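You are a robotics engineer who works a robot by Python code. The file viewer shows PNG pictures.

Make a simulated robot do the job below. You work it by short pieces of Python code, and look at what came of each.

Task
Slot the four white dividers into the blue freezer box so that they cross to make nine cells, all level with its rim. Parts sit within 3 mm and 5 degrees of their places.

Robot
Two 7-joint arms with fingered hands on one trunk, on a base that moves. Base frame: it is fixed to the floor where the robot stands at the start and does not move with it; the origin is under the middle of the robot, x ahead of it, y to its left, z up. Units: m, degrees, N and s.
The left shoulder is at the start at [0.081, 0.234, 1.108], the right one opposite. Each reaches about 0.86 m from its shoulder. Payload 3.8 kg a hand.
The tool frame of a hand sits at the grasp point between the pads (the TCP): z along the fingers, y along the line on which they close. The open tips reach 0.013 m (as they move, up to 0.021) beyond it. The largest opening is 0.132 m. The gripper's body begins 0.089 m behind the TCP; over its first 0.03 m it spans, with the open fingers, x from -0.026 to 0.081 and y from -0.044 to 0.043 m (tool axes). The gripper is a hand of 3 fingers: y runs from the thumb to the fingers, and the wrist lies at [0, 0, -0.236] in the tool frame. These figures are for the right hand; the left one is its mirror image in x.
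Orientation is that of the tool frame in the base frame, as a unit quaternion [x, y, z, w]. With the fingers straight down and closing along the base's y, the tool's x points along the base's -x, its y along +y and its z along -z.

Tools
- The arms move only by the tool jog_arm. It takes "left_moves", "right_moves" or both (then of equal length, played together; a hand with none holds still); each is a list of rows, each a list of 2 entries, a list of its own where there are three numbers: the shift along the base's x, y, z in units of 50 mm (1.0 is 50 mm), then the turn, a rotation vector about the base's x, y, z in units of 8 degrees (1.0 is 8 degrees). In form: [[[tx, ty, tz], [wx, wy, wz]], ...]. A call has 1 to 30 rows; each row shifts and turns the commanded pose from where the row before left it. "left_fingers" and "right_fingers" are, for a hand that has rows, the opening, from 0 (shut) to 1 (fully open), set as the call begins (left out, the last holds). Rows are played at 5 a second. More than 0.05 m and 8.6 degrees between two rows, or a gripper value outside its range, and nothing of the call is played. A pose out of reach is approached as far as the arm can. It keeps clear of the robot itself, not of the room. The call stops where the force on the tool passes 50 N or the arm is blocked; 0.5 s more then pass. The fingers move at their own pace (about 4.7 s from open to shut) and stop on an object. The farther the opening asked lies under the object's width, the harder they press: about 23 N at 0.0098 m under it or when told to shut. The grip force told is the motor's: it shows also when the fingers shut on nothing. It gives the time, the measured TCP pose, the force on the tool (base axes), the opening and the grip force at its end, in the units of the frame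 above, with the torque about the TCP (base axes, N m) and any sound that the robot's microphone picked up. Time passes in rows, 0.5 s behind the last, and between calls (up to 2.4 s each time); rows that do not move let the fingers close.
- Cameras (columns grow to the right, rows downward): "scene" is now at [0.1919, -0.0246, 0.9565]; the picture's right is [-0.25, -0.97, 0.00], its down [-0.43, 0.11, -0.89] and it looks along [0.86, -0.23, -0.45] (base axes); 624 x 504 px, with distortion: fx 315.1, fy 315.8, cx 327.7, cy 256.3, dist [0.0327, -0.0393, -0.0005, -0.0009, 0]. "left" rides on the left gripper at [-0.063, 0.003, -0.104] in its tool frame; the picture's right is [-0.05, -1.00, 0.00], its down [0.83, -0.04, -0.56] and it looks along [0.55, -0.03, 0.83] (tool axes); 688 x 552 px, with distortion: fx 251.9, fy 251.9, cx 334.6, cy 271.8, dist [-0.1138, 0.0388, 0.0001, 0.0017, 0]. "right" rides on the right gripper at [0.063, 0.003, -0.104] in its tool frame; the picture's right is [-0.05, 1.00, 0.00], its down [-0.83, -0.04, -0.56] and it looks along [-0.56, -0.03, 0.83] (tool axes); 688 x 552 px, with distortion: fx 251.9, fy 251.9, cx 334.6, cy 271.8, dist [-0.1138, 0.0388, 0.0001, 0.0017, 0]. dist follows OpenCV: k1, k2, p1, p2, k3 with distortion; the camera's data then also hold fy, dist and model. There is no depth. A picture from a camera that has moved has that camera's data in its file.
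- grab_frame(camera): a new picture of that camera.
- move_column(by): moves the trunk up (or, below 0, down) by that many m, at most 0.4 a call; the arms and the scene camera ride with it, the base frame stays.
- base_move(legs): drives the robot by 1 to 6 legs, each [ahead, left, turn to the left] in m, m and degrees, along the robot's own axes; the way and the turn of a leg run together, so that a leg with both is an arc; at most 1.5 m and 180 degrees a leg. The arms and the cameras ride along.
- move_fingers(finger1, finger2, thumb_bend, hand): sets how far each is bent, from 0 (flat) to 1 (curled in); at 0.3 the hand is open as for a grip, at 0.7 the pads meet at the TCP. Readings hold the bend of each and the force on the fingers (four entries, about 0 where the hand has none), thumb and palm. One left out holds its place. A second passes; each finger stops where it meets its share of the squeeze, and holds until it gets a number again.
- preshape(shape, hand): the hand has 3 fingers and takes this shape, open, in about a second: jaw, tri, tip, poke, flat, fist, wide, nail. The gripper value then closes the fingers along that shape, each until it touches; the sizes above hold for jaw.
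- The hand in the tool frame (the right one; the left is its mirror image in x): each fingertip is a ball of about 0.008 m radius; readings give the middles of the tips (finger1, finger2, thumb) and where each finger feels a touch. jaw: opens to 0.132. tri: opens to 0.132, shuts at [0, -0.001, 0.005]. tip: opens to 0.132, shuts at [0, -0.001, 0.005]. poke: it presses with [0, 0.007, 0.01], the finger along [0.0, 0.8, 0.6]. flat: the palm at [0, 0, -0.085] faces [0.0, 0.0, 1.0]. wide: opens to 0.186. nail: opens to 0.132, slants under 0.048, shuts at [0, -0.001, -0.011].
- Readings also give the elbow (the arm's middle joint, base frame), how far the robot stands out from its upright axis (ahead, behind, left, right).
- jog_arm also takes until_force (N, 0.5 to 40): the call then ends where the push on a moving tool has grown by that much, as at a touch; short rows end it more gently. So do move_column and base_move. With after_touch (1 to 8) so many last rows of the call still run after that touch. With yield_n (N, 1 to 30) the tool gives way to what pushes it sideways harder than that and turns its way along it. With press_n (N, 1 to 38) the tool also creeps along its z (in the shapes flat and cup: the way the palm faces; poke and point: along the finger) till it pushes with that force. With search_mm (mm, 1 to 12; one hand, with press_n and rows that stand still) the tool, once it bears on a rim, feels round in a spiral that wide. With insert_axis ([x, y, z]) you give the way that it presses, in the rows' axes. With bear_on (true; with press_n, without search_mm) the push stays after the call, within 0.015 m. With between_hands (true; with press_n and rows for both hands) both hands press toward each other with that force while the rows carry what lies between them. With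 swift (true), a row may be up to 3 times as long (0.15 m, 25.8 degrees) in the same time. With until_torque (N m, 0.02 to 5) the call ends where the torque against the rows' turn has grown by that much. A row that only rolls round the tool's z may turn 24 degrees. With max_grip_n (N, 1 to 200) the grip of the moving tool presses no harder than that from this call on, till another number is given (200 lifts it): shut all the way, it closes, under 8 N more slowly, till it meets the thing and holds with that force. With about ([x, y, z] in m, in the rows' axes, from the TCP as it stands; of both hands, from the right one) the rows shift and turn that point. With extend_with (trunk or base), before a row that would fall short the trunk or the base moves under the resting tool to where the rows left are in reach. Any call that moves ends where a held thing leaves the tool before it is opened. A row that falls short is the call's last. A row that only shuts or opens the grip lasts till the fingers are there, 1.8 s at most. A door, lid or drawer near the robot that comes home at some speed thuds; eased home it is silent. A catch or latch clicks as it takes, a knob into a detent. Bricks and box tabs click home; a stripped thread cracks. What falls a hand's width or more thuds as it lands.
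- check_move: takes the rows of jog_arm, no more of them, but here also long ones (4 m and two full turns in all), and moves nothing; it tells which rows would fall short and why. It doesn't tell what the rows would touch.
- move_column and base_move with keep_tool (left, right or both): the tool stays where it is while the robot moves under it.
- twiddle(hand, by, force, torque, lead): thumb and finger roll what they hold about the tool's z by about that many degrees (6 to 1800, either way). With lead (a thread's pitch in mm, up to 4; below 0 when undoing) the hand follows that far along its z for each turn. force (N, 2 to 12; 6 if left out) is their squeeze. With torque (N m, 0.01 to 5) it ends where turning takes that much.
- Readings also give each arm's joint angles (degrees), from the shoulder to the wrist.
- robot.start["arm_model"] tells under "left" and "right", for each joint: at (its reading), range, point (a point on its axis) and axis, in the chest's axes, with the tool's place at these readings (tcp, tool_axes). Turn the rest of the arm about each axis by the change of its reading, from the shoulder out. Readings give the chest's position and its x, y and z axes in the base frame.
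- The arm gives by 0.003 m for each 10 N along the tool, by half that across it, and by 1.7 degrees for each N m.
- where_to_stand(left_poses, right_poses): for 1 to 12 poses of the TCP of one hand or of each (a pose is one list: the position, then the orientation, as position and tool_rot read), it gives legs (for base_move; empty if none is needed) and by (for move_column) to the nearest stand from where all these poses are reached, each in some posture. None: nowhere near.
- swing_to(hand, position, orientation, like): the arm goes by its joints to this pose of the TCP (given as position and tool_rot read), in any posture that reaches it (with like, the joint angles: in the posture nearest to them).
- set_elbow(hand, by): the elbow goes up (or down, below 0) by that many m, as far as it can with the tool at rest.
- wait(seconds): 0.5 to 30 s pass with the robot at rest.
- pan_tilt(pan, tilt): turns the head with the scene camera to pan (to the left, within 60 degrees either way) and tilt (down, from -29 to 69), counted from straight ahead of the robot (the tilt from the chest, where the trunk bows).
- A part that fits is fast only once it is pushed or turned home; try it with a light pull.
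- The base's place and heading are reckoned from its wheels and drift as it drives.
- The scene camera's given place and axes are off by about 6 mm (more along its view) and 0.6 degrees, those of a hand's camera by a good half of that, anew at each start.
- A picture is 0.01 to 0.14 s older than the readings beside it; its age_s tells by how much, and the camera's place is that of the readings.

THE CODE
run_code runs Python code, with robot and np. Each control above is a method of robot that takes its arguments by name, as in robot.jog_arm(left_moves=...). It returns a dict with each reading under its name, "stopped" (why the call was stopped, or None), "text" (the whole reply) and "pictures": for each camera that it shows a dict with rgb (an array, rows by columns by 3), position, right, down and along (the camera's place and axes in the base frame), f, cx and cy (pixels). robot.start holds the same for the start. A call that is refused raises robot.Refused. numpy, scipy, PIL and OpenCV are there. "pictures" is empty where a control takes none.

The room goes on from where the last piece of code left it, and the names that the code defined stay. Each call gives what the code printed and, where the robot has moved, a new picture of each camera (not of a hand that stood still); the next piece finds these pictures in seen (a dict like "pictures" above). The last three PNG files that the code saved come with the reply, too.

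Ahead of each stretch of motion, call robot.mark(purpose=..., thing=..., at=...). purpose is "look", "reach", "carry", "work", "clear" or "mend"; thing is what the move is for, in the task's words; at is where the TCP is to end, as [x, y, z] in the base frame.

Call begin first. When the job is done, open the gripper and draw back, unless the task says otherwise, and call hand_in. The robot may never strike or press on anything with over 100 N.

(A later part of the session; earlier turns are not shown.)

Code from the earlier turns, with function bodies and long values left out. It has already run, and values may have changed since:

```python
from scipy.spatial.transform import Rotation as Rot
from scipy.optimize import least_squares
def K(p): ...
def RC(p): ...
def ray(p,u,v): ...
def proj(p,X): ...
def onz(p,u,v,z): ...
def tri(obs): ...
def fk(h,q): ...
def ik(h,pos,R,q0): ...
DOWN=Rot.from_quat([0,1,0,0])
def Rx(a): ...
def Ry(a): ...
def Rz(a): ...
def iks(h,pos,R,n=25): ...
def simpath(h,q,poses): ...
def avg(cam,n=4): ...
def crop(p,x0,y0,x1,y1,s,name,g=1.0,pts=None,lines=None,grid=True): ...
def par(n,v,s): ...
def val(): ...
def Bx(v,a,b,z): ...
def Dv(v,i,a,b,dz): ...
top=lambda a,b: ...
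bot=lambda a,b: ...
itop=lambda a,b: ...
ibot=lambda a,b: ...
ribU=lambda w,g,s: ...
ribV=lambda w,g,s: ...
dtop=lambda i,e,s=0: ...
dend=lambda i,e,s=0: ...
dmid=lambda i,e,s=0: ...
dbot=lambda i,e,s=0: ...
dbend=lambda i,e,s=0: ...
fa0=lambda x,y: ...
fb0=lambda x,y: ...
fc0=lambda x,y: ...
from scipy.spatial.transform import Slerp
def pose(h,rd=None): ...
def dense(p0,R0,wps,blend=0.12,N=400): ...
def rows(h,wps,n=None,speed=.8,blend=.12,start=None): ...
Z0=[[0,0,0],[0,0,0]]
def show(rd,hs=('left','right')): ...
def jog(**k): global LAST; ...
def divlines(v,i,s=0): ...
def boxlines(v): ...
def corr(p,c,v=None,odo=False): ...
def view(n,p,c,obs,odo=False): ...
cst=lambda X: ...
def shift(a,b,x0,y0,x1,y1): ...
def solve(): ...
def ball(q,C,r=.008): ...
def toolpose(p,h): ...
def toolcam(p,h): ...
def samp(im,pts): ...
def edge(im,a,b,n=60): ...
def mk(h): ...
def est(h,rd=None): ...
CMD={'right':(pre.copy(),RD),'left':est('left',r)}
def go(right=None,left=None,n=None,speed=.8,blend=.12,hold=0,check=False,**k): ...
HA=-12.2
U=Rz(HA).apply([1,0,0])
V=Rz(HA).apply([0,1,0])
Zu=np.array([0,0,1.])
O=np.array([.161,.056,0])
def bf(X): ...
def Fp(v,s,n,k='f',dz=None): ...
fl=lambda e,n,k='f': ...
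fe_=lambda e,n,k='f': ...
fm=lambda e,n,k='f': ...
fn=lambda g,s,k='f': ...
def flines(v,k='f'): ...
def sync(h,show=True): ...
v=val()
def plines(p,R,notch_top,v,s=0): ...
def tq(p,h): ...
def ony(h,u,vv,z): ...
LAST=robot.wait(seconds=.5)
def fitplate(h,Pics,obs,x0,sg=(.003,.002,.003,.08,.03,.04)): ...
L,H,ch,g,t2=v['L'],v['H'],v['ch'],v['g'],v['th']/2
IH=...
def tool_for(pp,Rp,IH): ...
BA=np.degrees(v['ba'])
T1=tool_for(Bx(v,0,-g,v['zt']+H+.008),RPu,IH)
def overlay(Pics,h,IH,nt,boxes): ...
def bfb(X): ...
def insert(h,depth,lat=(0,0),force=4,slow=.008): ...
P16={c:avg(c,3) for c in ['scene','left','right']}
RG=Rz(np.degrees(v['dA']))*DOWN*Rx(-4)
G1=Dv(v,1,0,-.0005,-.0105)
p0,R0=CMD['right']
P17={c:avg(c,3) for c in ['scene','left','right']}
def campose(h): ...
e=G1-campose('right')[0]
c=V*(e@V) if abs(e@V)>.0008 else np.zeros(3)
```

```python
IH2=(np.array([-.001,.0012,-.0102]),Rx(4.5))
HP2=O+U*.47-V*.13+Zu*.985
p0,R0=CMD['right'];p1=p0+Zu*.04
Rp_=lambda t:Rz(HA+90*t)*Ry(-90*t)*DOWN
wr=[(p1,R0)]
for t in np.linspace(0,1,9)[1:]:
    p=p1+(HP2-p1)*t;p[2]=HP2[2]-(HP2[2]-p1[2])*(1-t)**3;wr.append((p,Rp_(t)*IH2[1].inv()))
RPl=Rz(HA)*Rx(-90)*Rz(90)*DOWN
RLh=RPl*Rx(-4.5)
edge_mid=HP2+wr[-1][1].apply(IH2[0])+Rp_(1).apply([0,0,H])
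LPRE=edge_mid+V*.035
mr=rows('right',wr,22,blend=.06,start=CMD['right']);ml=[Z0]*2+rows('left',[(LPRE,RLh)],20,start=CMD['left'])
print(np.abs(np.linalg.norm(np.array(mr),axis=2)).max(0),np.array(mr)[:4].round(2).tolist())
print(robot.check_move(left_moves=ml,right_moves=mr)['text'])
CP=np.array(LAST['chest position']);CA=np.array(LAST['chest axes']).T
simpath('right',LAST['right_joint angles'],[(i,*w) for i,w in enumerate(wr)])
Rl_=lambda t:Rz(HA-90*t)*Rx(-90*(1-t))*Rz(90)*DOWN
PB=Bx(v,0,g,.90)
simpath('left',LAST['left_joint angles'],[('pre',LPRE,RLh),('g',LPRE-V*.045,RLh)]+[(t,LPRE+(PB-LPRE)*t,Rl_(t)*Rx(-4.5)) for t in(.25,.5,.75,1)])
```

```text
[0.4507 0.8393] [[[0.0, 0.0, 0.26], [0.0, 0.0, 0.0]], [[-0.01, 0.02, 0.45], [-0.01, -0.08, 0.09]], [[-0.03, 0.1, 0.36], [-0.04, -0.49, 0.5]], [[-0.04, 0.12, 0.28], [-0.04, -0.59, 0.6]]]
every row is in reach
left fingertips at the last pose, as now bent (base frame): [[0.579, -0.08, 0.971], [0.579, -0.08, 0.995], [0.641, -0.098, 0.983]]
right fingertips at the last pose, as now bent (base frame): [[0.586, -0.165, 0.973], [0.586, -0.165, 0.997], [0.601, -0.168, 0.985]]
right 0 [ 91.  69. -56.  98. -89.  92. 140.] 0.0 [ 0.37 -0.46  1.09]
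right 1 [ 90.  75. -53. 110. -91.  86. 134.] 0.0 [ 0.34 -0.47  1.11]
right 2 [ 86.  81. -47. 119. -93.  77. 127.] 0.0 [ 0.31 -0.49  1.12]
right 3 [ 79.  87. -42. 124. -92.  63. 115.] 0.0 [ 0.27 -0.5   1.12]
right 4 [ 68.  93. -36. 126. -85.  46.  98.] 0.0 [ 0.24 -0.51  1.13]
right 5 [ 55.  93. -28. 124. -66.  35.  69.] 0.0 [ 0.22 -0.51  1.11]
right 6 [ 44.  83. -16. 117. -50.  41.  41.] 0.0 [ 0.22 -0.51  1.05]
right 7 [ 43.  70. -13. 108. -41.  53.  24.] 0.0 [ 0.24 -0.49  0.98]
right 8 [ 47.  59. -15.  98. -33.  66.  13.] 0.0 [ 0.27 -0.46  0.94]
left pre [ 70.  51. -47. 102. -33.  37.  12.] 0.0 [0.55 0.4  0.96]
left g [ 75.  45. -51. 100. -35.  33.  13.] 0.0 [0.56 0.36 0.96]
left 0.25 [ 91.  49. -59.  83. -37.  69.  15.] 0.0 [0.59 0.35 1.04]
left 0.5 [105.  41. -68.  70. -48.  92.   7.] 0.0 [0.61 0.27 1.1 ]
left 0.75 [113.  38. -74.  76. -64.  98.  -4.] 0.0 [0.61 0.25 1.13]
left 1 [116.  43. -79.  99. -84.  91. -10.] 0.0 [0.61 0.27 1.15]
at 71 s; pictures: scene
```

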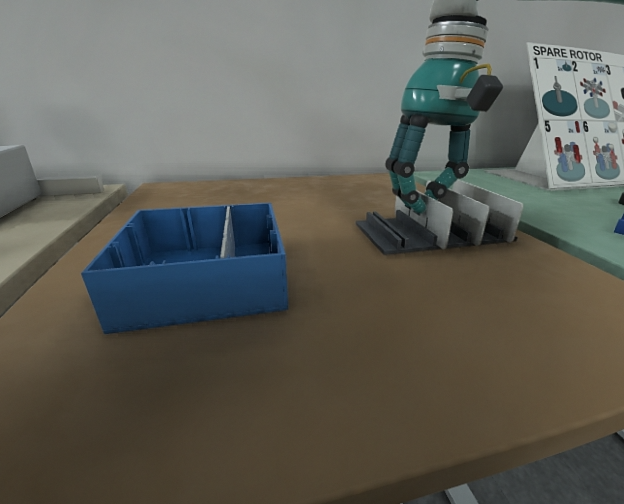

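```python
p1=p0+Zu*.05;wr=[(p1,R0)]
for t in np.linspace(0,1,9)[1:]:
    p=p1+(HP2-p1)*t;p[2]=HP2[2]-(HP2[2]-p1[2])*(1-t)**3;wr.append((p,Rp_(t)*IH2[1].inv()))
mr=rows('right',wr,25,blend=.06,start=CMD['right']);ml=[Z0]*3+rows('left',[(LPRE,RLh)],22,start=CMD['left'])
robot.mark(purpose="carry",thing="second white divider",at=HP2.tolist())
LAST=robot.preshape(shape='jaw',hand='left');show(LAST)
jog(left_moves=ml,right_moves=mr,left_fingers=.15);CMD['left']=(LPRE,RLh);CMD['right']=wr[-1]
P18={c:avg(c,3) for c in ['scene','left','right']};RD18=LAST
fa=crop(P18['right'],270,70,390,375,4,'a.png',.8)
fb=crop(P18['scene'],280,0,440,180,6,'b.png',.8)
fc=crop(P18['left'],270,70,400,340,4,'c.png',1.)
```

```text
t 72.3 stopped None {} chest [0.1908, 0.0488, 1.0996]
  left position=[0.6299, 0.0978, 0.9871] tool_rot=[0.087, 0.79, -0.604, -0.066] force=[-0.1, -0.8, 0.7] torque=[0.01, -0.02, -0.01] width=0.124 grip_force=0.0 finger forces=[0.1, 0.0, 0.1, 0.0, 0.0, 0.1] fingertips=[[-0.0118, 0.0713, 0.006], [0.0127, 0.071, 0.006], [-0.0001, -0.0716, 0.005]] joint angles=[45.6, 66.9, -11.0, 108.8, -45.5, 62.9, -62.0] elbow=[0.4619, 0.5149, 0.9747]
  right position=[0.6278, -0.2896, 0.8453] tool_rot=[0.107, 0.994, 0.037, 0.005] force=[-0.3, 0.4, -0.3] torque=[-0.01, 0.01, -0.01] width=0.0 grip_force=10.0 finger forces=[4.7, 4.2, 0.0, 0.1, 8.9, 0.0] fingertips=[[0.0121, 0.0072, 0.0045], [-0.0128, 0.0073, 0.0051], [0.0002, -0.0079, 0.0041]] joint angles=[86.8, 68.3, -57.5, 97.5, -91.4, 88.2, 138.7] elbow=[0.3661, -0.4618, 1.0781]
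t 77.8 stopped None {} chest [0.1893, 0.0478, 1.1017]
  left position=[0.6071, -0.1011, 0.9826] tool_rot=[0.42, -0.569, 0.418, 0.57] force=[0.1, 0.6, 0.1] torque=[0.03, 0.02, -0.01] width=0.0197 grip_force=0.1 finger forces=[0.1, 0.1, 0.0, 0.0, 0.0, 0.0] fingertips=[[-0.0121, 0.017, 0.0051], [0.0123, 0.0174, 0.0039], [0.0004, -0.0198, 0.004]] joint angles=[69.0, 49.1, -45.8, 101.0, -34.4, 38.7, 11.9] elbow=[0.5451, 0.3923, 0.9543]
  right position=[0.5931, -0.1688, 0.9855] tool_rot=[-0.465, 0.532, 0.466, 0.533] force=[-1.2, 0.9, 0.0] torque=[-0.01, 0.0, -0.02] width=0.0 grip_force=10.0 finger forces=[4.5, 4.3, 0.0, 0.0, 9.0, 0.1] fingertips=[[0.0121, 0.0072, 0.0045], [-0.0128, 0.0073, 0.0051], [0.0002, -0.0079, 0.0041]] joint angles=[47.8, 61.3, -19.1, 97.6, -29.7, 64.7, 9.5] elbow=[0.2713, -0.4705, 0.9544]
at 78 s; pictures: scene, right, left, a.png, b.png, c.png
```

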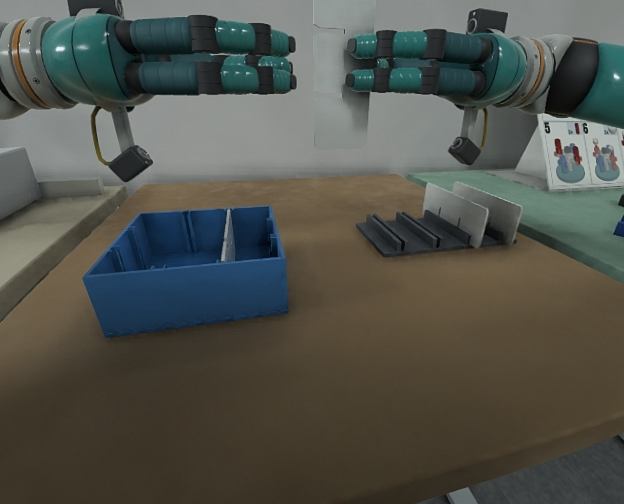

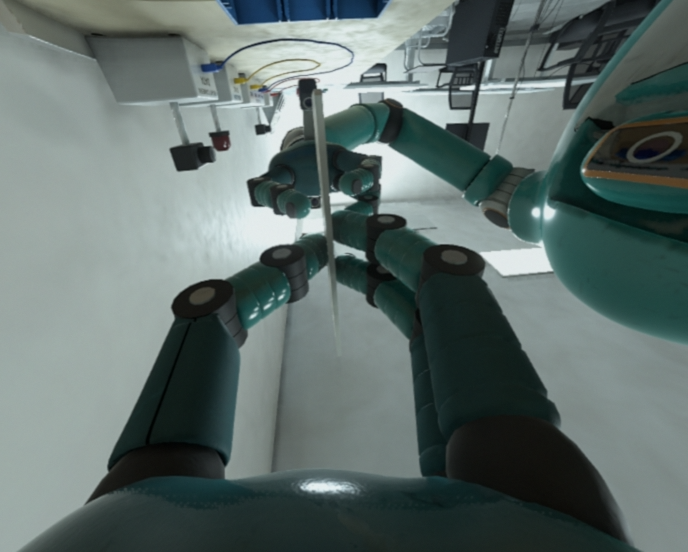

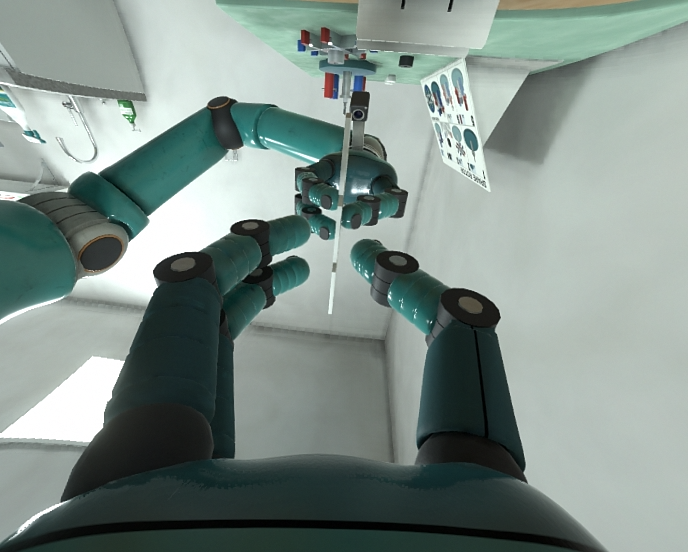

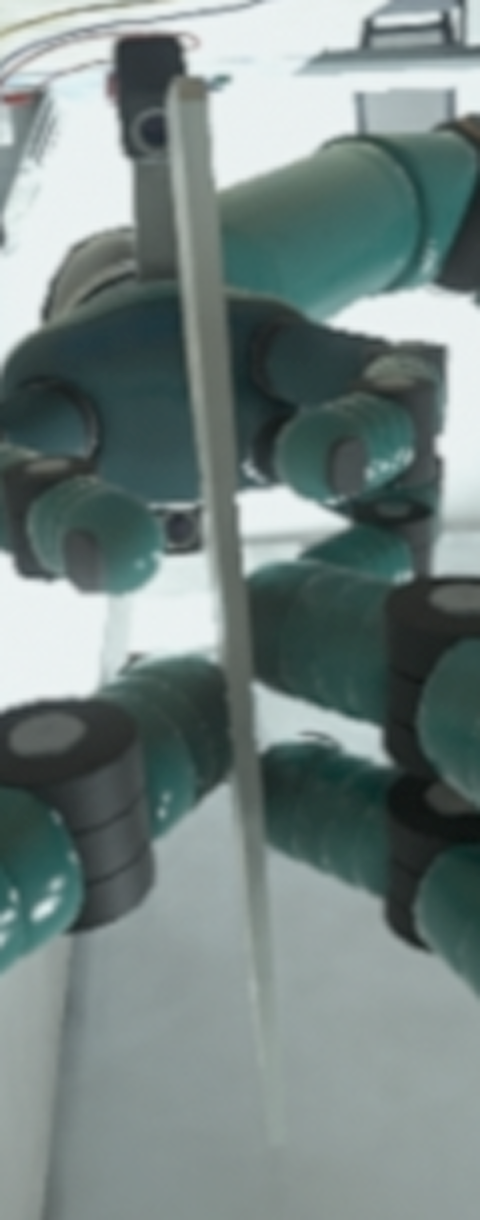

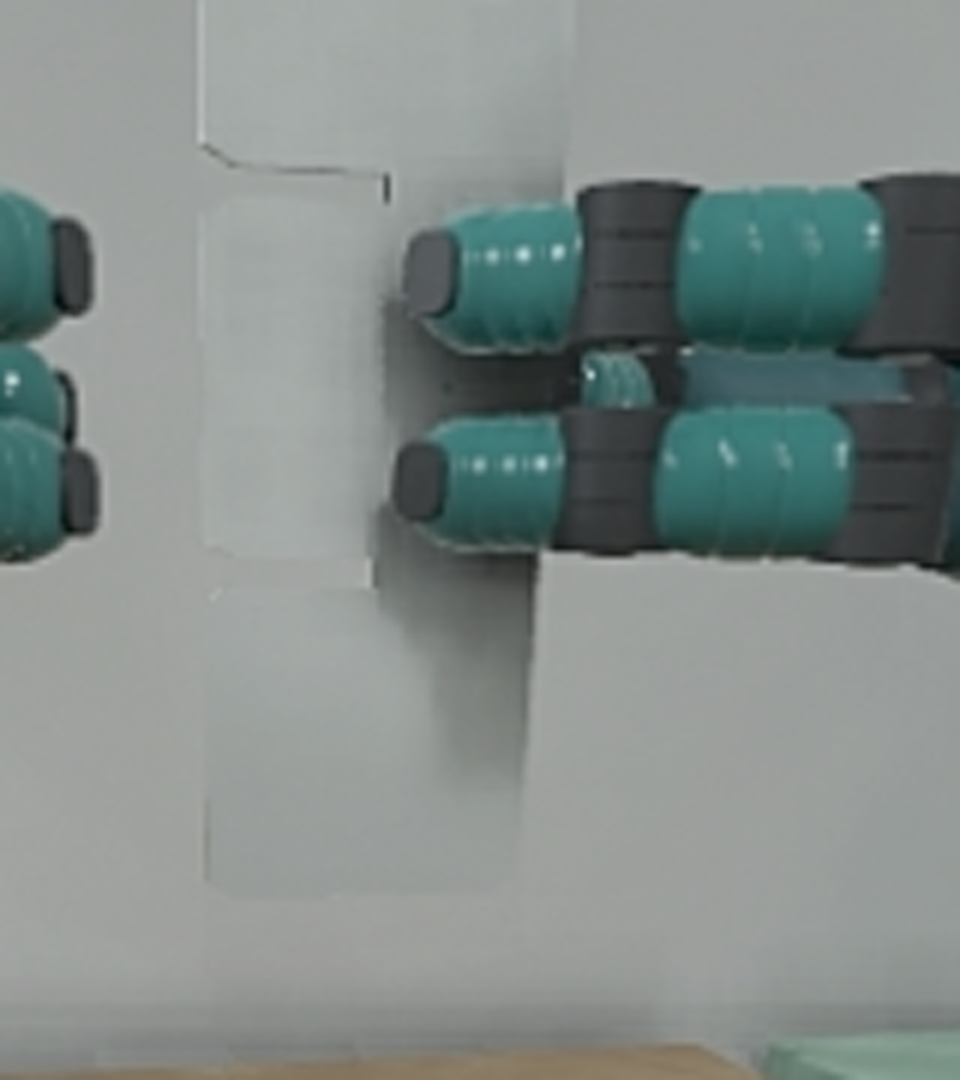

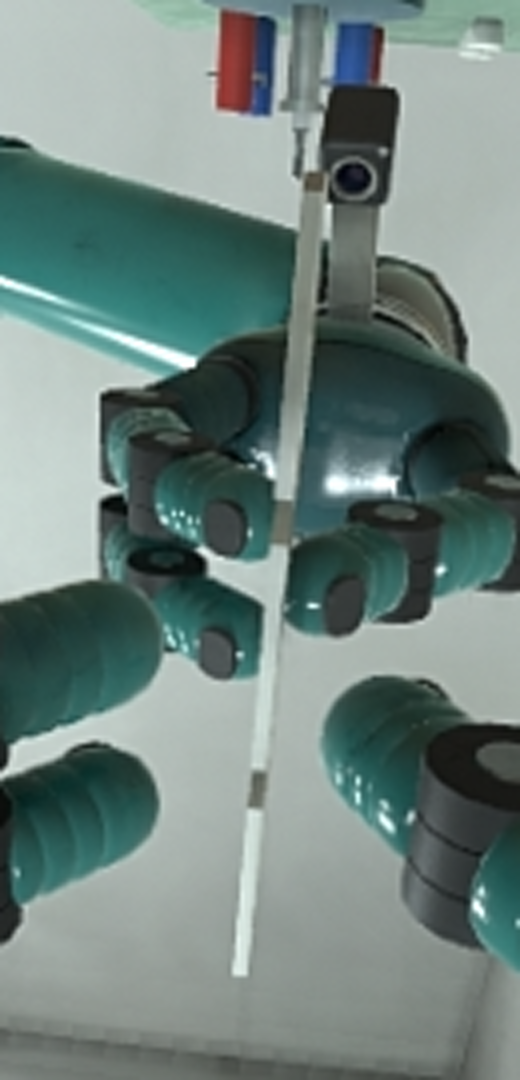

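```python
PL=fitplate('left',P18,{'left':[([-L,0,ch],fc(315,171),.4),([-L+ch,0,0],fc(314,191),.4),([-g-.0037,0,0],fc(284,501),.4),([-g+.0037,0,0],fc(281,544),.4),([g-.0037,0,0],fc(259,772),.4),([g+.0037,0,0],fc(256,807),.4),([L-ch,0,0],fc(240,976),.4)],
 'right':[([-L,0,H-ch],fa(191,77),.5),([-L+ch,0,H],fa(192,100),.6),([L-ch,0,H],fa(276,1146),.8),([-L,-t2,ch],fa(167,105),1.)],
 'scene':[([-L+ch,t2,0],fb(206,878),.7),([g+.0037,t2,0],fb(201,146),.7),([g+.0017,t2,H/2],fb(388,173),.7),([-g-.0017,t2,H/2],fb(374,590),.7)]},[0,-.002,.035,.08,0,0],sg=(.01,.01,.01,.08,.05,.05))
IHL=(np.array([0,.0012,-.0095]),Rx(4.5))
dp,dR=tool_for(PL[0],PL[1],IHL);print(dp,np.degrees(dR.as_rotvec()))
pc,Rc=toolpose(P18['left'],'left');print('cam-cmd',(pc-LPRE)*1000)
GL=(pc+Rc.apply(dp),Rc*dR)
robot.mark(purpose="reach",thing="second white divider",at=GL[0].tolist())
go(left=[(GL[0]-(pc-LPRE)*.6,GL[1])],n=6)
P19={c:avg(c,2) for c in ['scene','left']};RD19=LAST
print('to go (tool)',GL[1].inv().apply(GL[0]-toolpose(P19['left'],'left')[0])*1000)
crop(tq(P19['left'],'left'),270,70,400,380,4,'a.png',1.,lines=plines(*IHL,True,v))
crop(P19['scene'],260,0,420,180,6,'b.png',.8)
```

```text
plate in tool mm [ 2.5 -3.9 30.1] deg [ 3.93 -0.28  1.11] sd [0.1 0.1 0.3] [0.57 0.27 0.1 ] offs [-2.1  0.5  0.2  0.4  0.1  0.5]
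{'left': [[0.1, -0.1], [-0.3, 0.4], [0.2, -1.4], [-0.3, 0.9], [0.1, -0.2], [-0.0, 0.7], [0.3, -0.3]], 'right': [[-0.4, -0.9], [0.3, 1.3], [0.8, -0.2], [-0.5, 0.1]], 'scene': [[-0.1, 0.5], [0.5, -0.4], [-0.2, 0.3], [-0.2, -0.3]]}
[ 0.0025 -0.005   0.0396] [-0.5691 -0.3234  1.0964]
cam-cmd [-0.5161 -2.7273 -3.7991]
t 79.3 stopped None {} chest [0.1893, 0.0478, 1.1017]
  left position=[0.6013, -0.1402, 0.9841] tool_rot=[-0.412, 0.573, -0.422, -0.569] force=[-1.0, 0.9, -0.3] torque=[-0.01, 0.03, 0.0] width=0.0197 grip_force=0.0 finger forces=[0.0, 0.0, 0.0, 0.0, 0.0, 0.0] fingertips=[[-0.0121, 0.017, 0.0051], [0.0123, 0.0174, 0.0039], [0.0004, -0.0198, 0.004]] joint angles=[72.8, 43.9, -48.7, 98.1, -36.7, 36.2, 12.3] elbow=[0.556, 0.3592, 0.9531]
  err left read [ 0.5 -0.5 -2.9] [-0.49  0.21 -0.03] cam None
to go (tool) [ 0.264  -0.7125  0.6583]
at 79 s; pictures: scene, right, left, a.png, b.png
```

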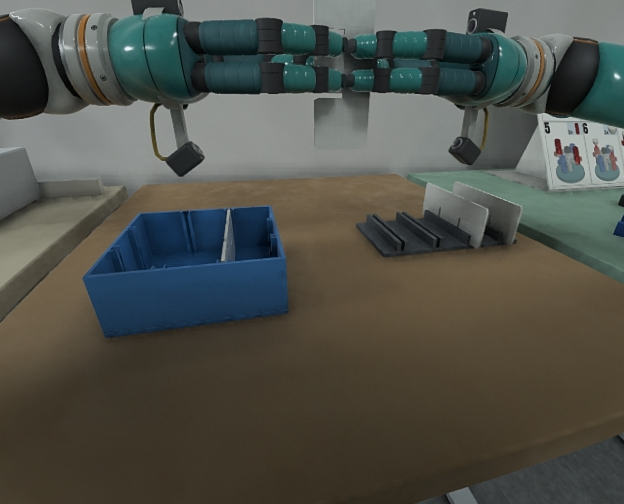

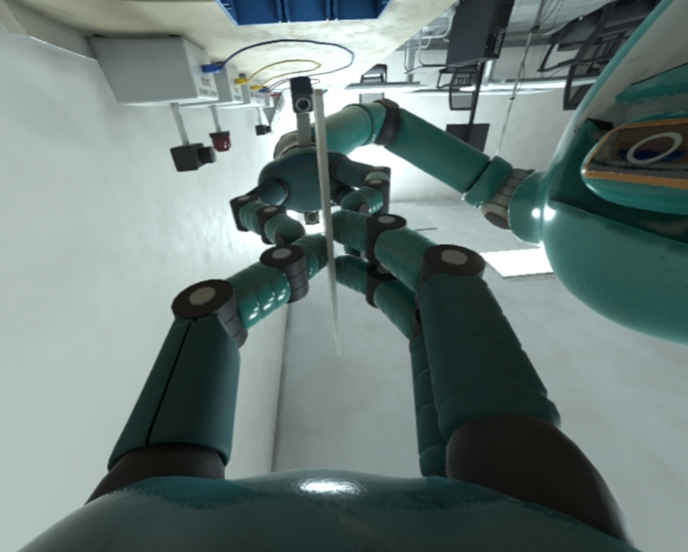

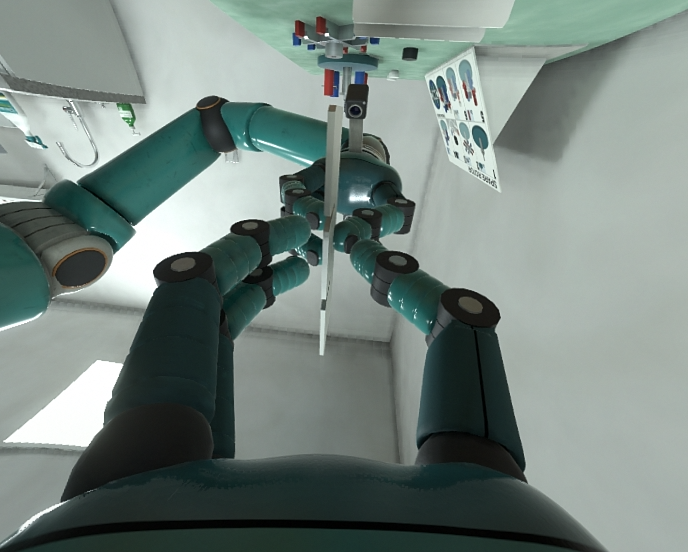

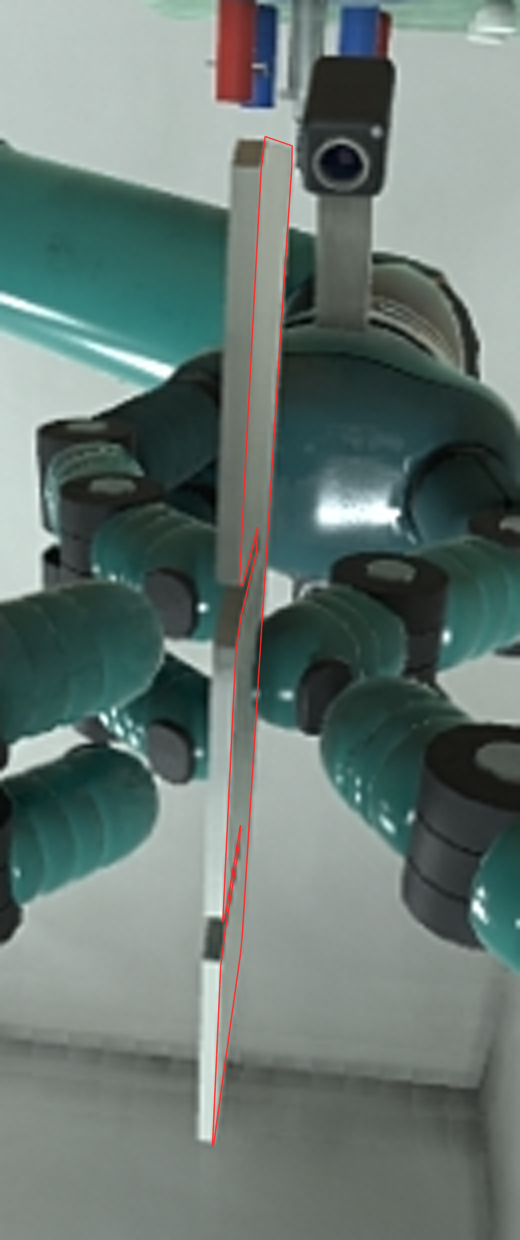

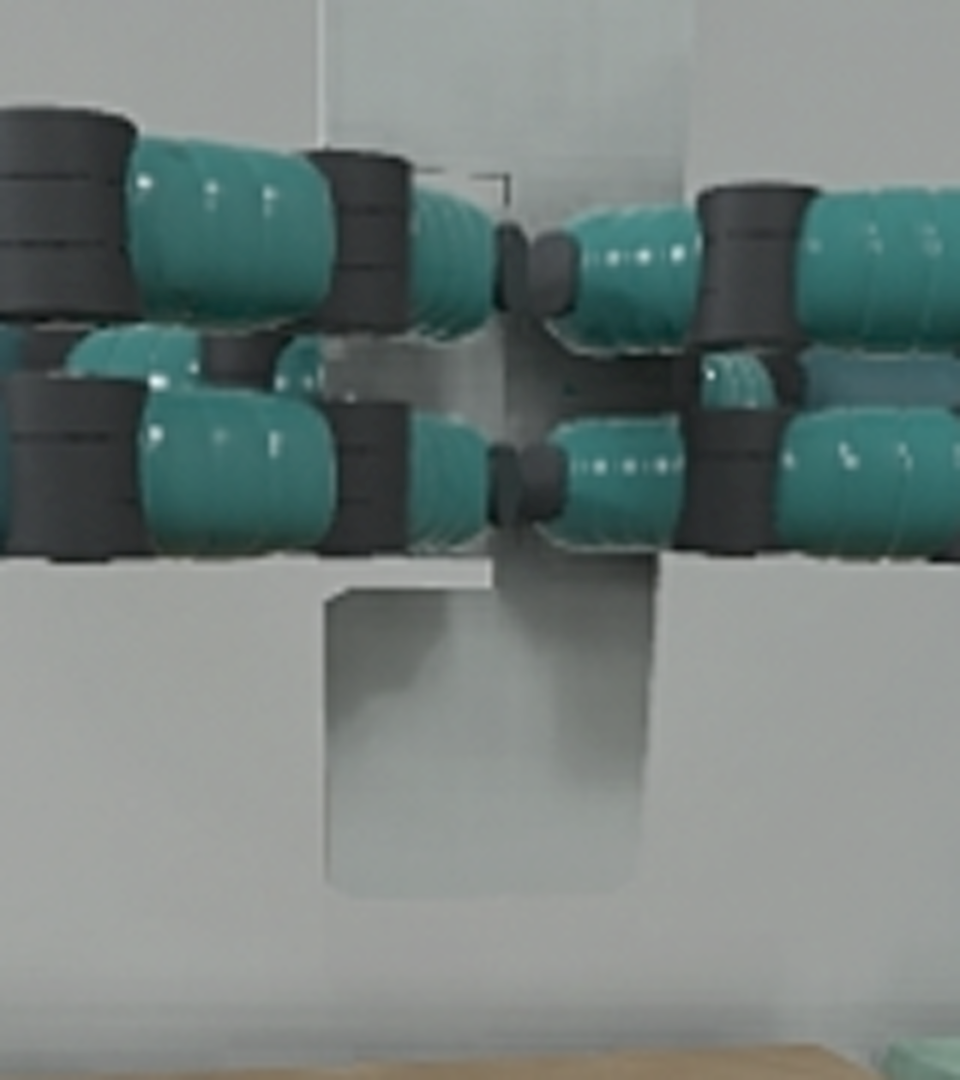

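```python
robot.mark(purpose="reach",thing="second white divider",at=GL[0].tolist())
go(left=[(CMD['left'][0]+GL[1].apply([0,.0013,-.0007]),GL[1])],n=2,hold=6,left_fingers=0,max_grip_n=10);print(LAST.get('left_touch'));show(LAST,['right'])
if LAST['left_finger forces'][4]>7 and min(LAST['left_finger forces'][:2])>2.5 and LAST['left_width']<.003:
    RB=CMD['right'][0]-V*.05
    robot.mark(purpose="clear",thing="second white divider",at=RB.tolist())
    jog(right_moves=[Z0]*3+rows('right',[(RB,CMD['right'][1])],5,start=CMD['right']),right_fingers=.105);CMD['right']=(RB,CMD['right'][1]);show(LAST,['left'])
P20={c:avg(c,3) for c in ['scene','left','right']};RD20=LAST
fa=crop(P20['right'],270,70,390,340,4,'a.png',.8)
fb=crop(P20['scene'],280,0,440,180,6,'b.png',.8)
fc=crop(P20['left'],270,80,400,370,4,'c.png',1.)
```

```text
t 81.7 stopped None {} chest [0.1893, 0.0478, 1.1017]
  left position=[0.6012, -0.1414, 0.9843] tool_rot=[-0.414, 0.572, -0.422, -0.569] force=[0.3, -0.3, -0.1] torque=[0.03, 0.01, 0.03] width=0.0 grip_force=9.9 finger forces=[4.2, 4.3, 0.0, 0.1, 9.3, 0.0] fingertips=[[-0.0122, 0.0068, 0.0045], [0.0121, 0.0079, 0.0044], [-0.0002, -0.0074, 0.0042]] joint angles=[72.7, 44.1, -48.7, 98.4, -36.7, 36.0, 12.4] elbow=[0.5562, 0.3585, 0.9552]
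  err left read [ 1.4 -2.8 -2.6] [-0.41  0.38  0.15] cam None
[[-0.0119, 0.001, 0.0048], [0.0106, 0.0007, 0.0052], [-0.0001, -0.002, 0.0063]]
t 81.7 stopped None {} chest [0.1893, 0.0478, 1.1017]
  right position=[0.593, -0.1686, 0.9854] tool_rot=[-0.465, 0.532, 0.465, 0.533] force=[-0.1, 0.6, -0.2] torque=[0.0, 0.01, -0.02] width=0.0 grip_force=9.7 finger forces=[4.9, 4.8, 0.1, 0.0, 11.6, 0.0] fingertips=[[0.0121, 0.0072, 0.0045], [-0.0128, 0.0073, 0.0051], [-0.0005, -0.0069, 0.004]] joint angles=[47.7, 61.4, -19.1, 97.7, -29.8, 64.6, 9.5] elbow=[0.2713, -0.4705, 0.9544]
t 84.5 stopped None {} chest [0.1893, 0.0478, 1.1017]
  right position=[0.5842, -0.2185, 0.9835] tool_rot=[-0.464, 0.533, 0.465, 0.534] force=[-0.7, -0.1, 0.2] torque=[0.01, 0.0, 0.01] width=0.0144 grip_force=0.1 finger forces=[0.1, 0.0, 0.1, 0.0, 0.1, 0.1] fingertips=[[0.0117, 0.0147, 0.005], [-0.0117, 0.0149, 0.0051], [0.0001, -0.0156, 0.0044]] joint angles=[44.8, 64.3, -15.5, 92.8, -26.5, 72.0, 6.9] elbow=[0.2554, -0.4774, 0.963]
t 84.5 stopped None {} chest [0.1893, 0.0478, 1.1017]
  left position=[0.6011, -0.1413, 0.9842] tool_rot=[-0.412, 0.573, -0.422, -0.569] force=[0.7, -1.1, 0.1] torque=[-0.01, 0.02, 0.02] width=0.0 grip_force=10.1 finger forces=[4.5, 4.6, 0.0, 0.0, 9.1, 0.0] fingertips=[[-0.0122, 0.0068, 0.0045], [0.0121, 0.0079, 0.0044], [0.0006, -0.0071, 0.004]] joint angles=[72.7, 44.1, -48.7, 98.4, -36.7, 36.0, 12.4] elbow=[0.5562, 0.3585, 0.9552]
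at 85 s; pictures: scene, right, left, a.png, b.png, c.png
```

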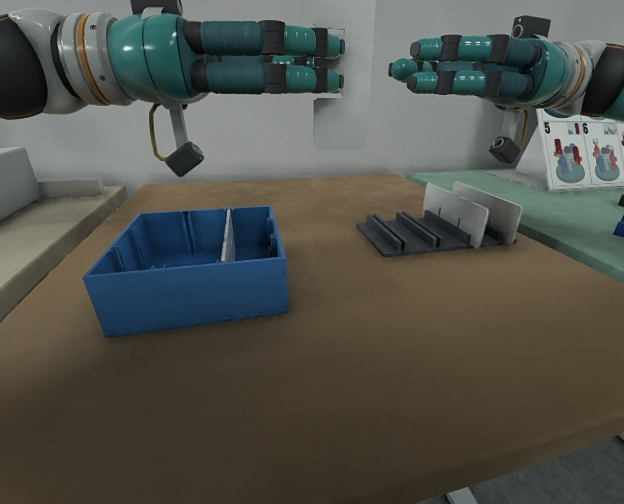

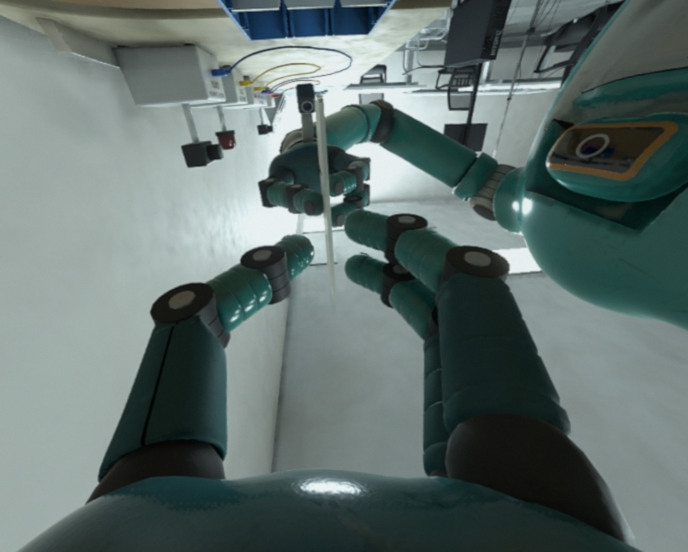

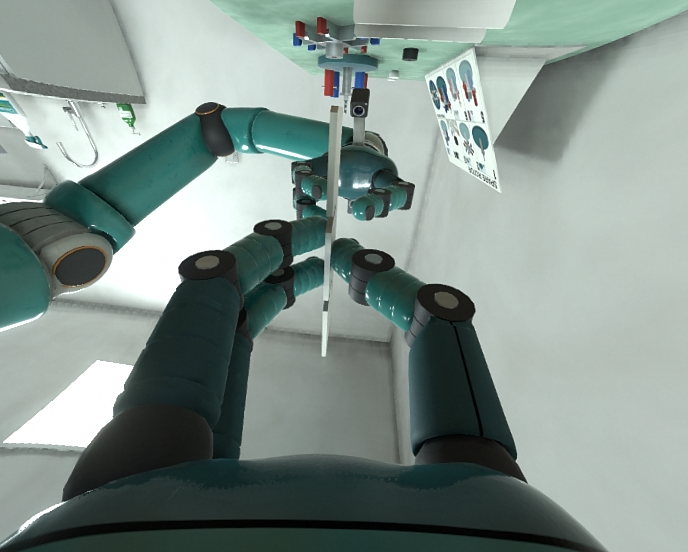

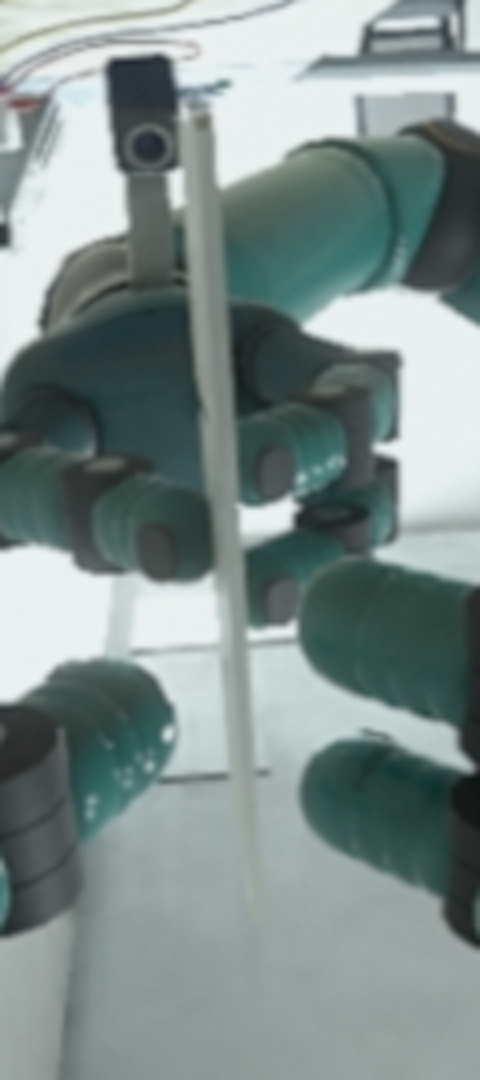

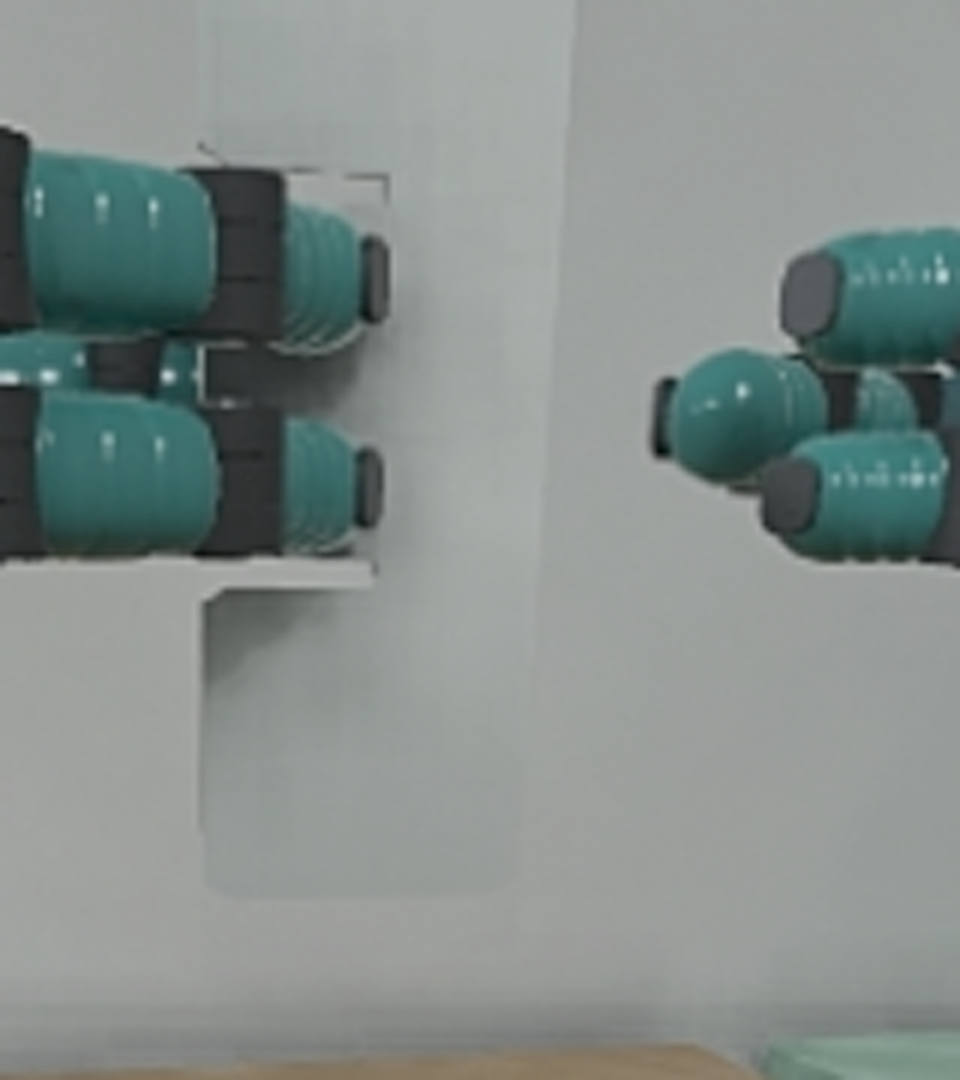

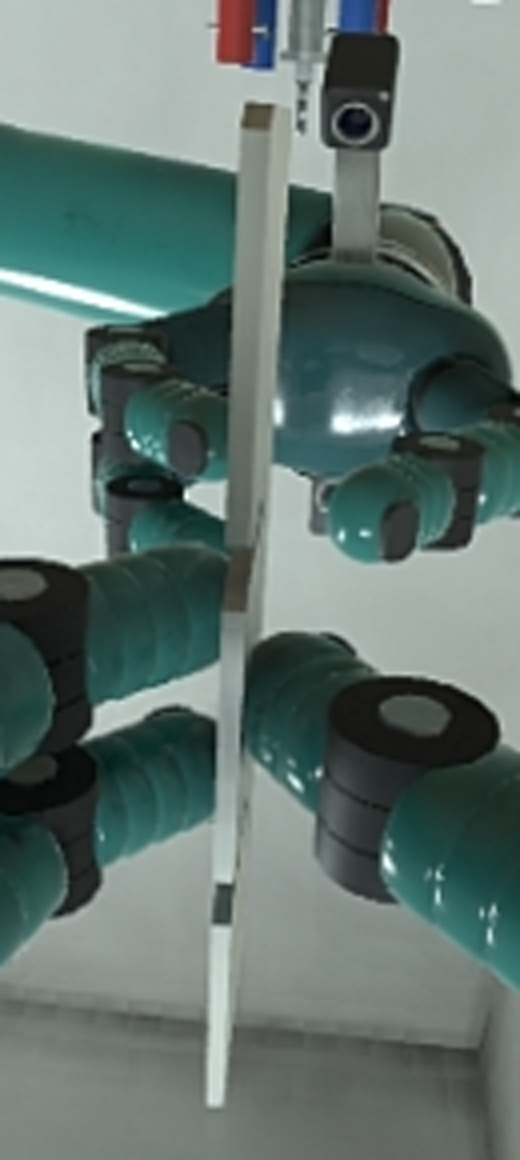

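```python
IH=fitplate('left',P20,{'left':[([-L,0,ch],fc(259,103),.4),([-L+ch,0,0],fc(256,128),.4),([-L,-t2,H-ch],fc(291,109),.5),([-g-.0037,0,0],fc(239,547),.5),([-g+.0037,0,0],fc(234,611),.5),([g-.0037,0,0],fc(223,883),.5),([g+.0037,0,0],fc(220,924),.5),([L-ch,0,0],fc(215,1107),.4)],
 'right':[([-L,0,H-ch],fa(202,112),.6),([-L+ch,0,H],fa(204,130),.6)],
 'scene':[([-L+ch,t2,0],fb(205,880),.7),([g+.0037,t2,0],fb(199,145),.7),([g+.0017,t2,H/2],fb(388,175),.7),([-g-.0017,t2,H/2],fb(374,589),.7),([-g-.0037,t2,0],fb(203,602),.7)]},[0,.0012,-.009,.08,0,0])
def fitbox(views):
    def res(x):
        w=dict(v);w['bx'],w['by'],w['ba']=x[:3];out=[]
        for i,(p,c,obs) in enumerate(views):
            q=corr(p,c);d=x[3+6*i:9+6*i];q['position']=q['position']+d[:3];q['right'],q['down'],q['along']=(Rot.from_rotvec(d[3:]).as_matrix()@RC(q).T).T
            out+=[((proj(q,[o[0](w) for o in obs])-np.array([o[1] for o in obs]))/.5).ravel(),d[:3]/.0006,d[3:]/.0015]
        return np.concatenate(out)
    r_=least_squares(res,np.r_[v['bx'],v['by'],v['ba'],np.zeros(6*len(views))],x_scale=.001)
    print('box moved mm',(r_.x[:2]-[v['bx'],v['by']])*1000,'deg',np.degrees(r_.x[2]-v['ba']),'rms',np.sqrt((r_.fun**2).mean()));v['bx'],v['by'],v['ba']=r_.x[:3]
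mkf=lambda x0,y0,s:(lambda x,y:(x0+(x+.5)/s-.5,y0+(y+.5)/s-.5))
f1=mkf(80,40,6);f2=mkf(70,190,6)
fitbox([(P17['left'],'left',[(bot(1,1),f1(63,52)),(top(1,1),f1(463,79)),(top(1,-1),f1(1108,240)),(top(-1,-1),f1(1147,968)),(bot(-1,1),f1(467,1182)),(ribV(1,1,1),f1(618,527)),(ribV(1,1,-1),f1(634,604)),(ribV(1,-1,1),f1(691,885)),(ribV(1,-1,-1),f1(704,945))]),
 (P17['scene'],'scene',[(top(-1,1),f2(68,498)),(top(-1,-1),f2(1293,385)),(top(1,-1),f2(1208,75)),(top(1,1),f2(412,120)),(bot(-1,1),f2(206,866)),(bot(-1,-1),f2(1310,717))]),
 (P16['right'],'right',[(top(-1,-1),(164,83.5)),(top(-1,1),(607.5,52)),(top(1,-1),(262.5,373))])])
BA=np.degrees(v['ba']);RPu=Rz(BA)*DOWN
T2=tool_for(Bx(v,0,g,v['zt']+H+.009),RPu,IH)
p0=CMD['left'][0];wl=[]
for t in np.linspace(0,1,9)[1:-1]:
    p=p0+(T2[0]-p0)*t;p[2]=p0[2]+(T2[0][2]+.015-p0[2])*t**2;wl.append((p,Rl_(t)*IH[1].inv()))
wl+=[(T2[0]+Zu*.015,T2[1]),T2]
RG=Rz(np.degrees(v['dA']))*DOWN*Rx(-4.5)
G2=Dv(v,2,0,-.0005,-.0065)
p0=CMD['right'][0];pe=G2+Zu*.045;wr=[]
for t in np.linspace(0,1,5)[1:]:
    p=p0+(pe-p0)*t;p[2]=p0[2]+(pe[2]-p0[2])*t**2;wr.append((p,Slerp([0,1],Rot.concatenate([CMD['right'][1],RG]))(t)))
robot.mark(purpose="carry",thing="second white divider",at=(T2[0]-Zu*.057).tolist())
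t=robot.check_move(left_moves=rows('left',wl,22,blend=.06,start=CMD['left']),right_moves=rows('right',wr,22,blend=.06,start=CMD['right']))['text'];print(t)
if 'every row' in t:
    go(left=wl,right=wr,n=22,blend=.06)
    P21={c:avg(c,3) for c in ['scene','left','right']};RD21=LAST
    F=overlay(P21,'left',IH,True,[('left',(200,70,480,340,4)),('scene',(70,110,300,290,5))])
```

```text
plate in tool mm [ 0.3  1.2 -9.3] deg [ 3.15  0.03 -0.34] sd [0.1 0.1 0.2] [0.33 0.18 0.1 ] offs [-1.1  0.3 -0.   0.1 -0.4  1.1]
{'left': [[0.1, -0.7], [0.0, 0.8], [-0.1, -0.1], [-0.4, -0.5], [0.1, 0.3], [0.0, -0.1], [0.4, 0.6], [-0.1, -0.3]], 'right': [[-0.1, -0.4], [0.1, 0.4]], 'scene': [[0.5, 0.5], [0.0, -0.0], [-0.7, -0.3], [-0.1, -0.2], [0.3, 0.2]]}
box moved mm [ 0.84   -0.5054] deg -0.7801211184000972 rms 0.5061701961654221
every row is in reach
left fingertips at the last pose, as now bent (base frame): [[0.641, -0.004, 0.892], [0.617, 0.001, 0.892], [0.626, -0.015, 0.892]]
right fingertips at the last pose, as now bent (base frame): [[0.611, -0.316, 0.89], [0.634, -0.321, 0.89], [0.616, -0.348, 0.888]]
t 89.5 stopped None {} chest [0.1917, 0.0474, 1.0979]
  left position=[0.6264, -0.0079, 0.8949] tool_rot=[0.114, 0.993, 0.032, 0.002] force=[-0.1, -0.3, 0.0] torque=[-0.03, -0.01, 0.01] width=0.0 grip_force=9.8 finger forces=[4.9, 4.8, 0.0, 0.1, 9.6, 0.0] fingertips=[[-0.0122, 0.0068, 0.0045], [0.0121, 0.0079, 0.0044], [0.0006, -0.0071, 0.004]] joint angles=[115.3, 43.9, -78.6, 99.5, -83.9, 89.8, -10.6] elbow=[0.6082, 0.278, 1.1447]
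  right position=[0.6197, -0.3329, 0.8928] tool_rot=[0.109, 0.993, 0.039, 0.003] force=[-0.1, -0.5, -0.6] torque=[-0.03, 0.03, 0.02] width=0.0149 grip_force=0.0 finger forces=[0.0, 0.0, 0.0, 0.0, 0.1, 0.1] fingertips=[[0.0117, 0.0147, 0.005], [-0.0117, 0.0149, 0.0051], [0.0001, -0.0156, 0.0044]] joint angles=[89.3, 75.1, -55.3, 96.3, -85.8, 91.7, 132.9] elbow=[0.344, -0.4754, 1.1047]
  err right read [ 1.5 -0.1 -0.2] [ 0.01  0.15 -0.06] cam None
  err left read [-1.6 -0.2 -4.6] [0.55 0.09 0.07] cam None
cam-cmd [-2.1  1.2 -3.9] plate bottom ends (box frame mm) [array([-67. ,  22.8,   5.2]), array([62.3, 23.1,  5. ])] top [array([-66.9,  22.5,  53.1]), array([62.4, 22.8, 52.9])]
at 90 s; pictures: scene, right, left, a.png, b.png
```

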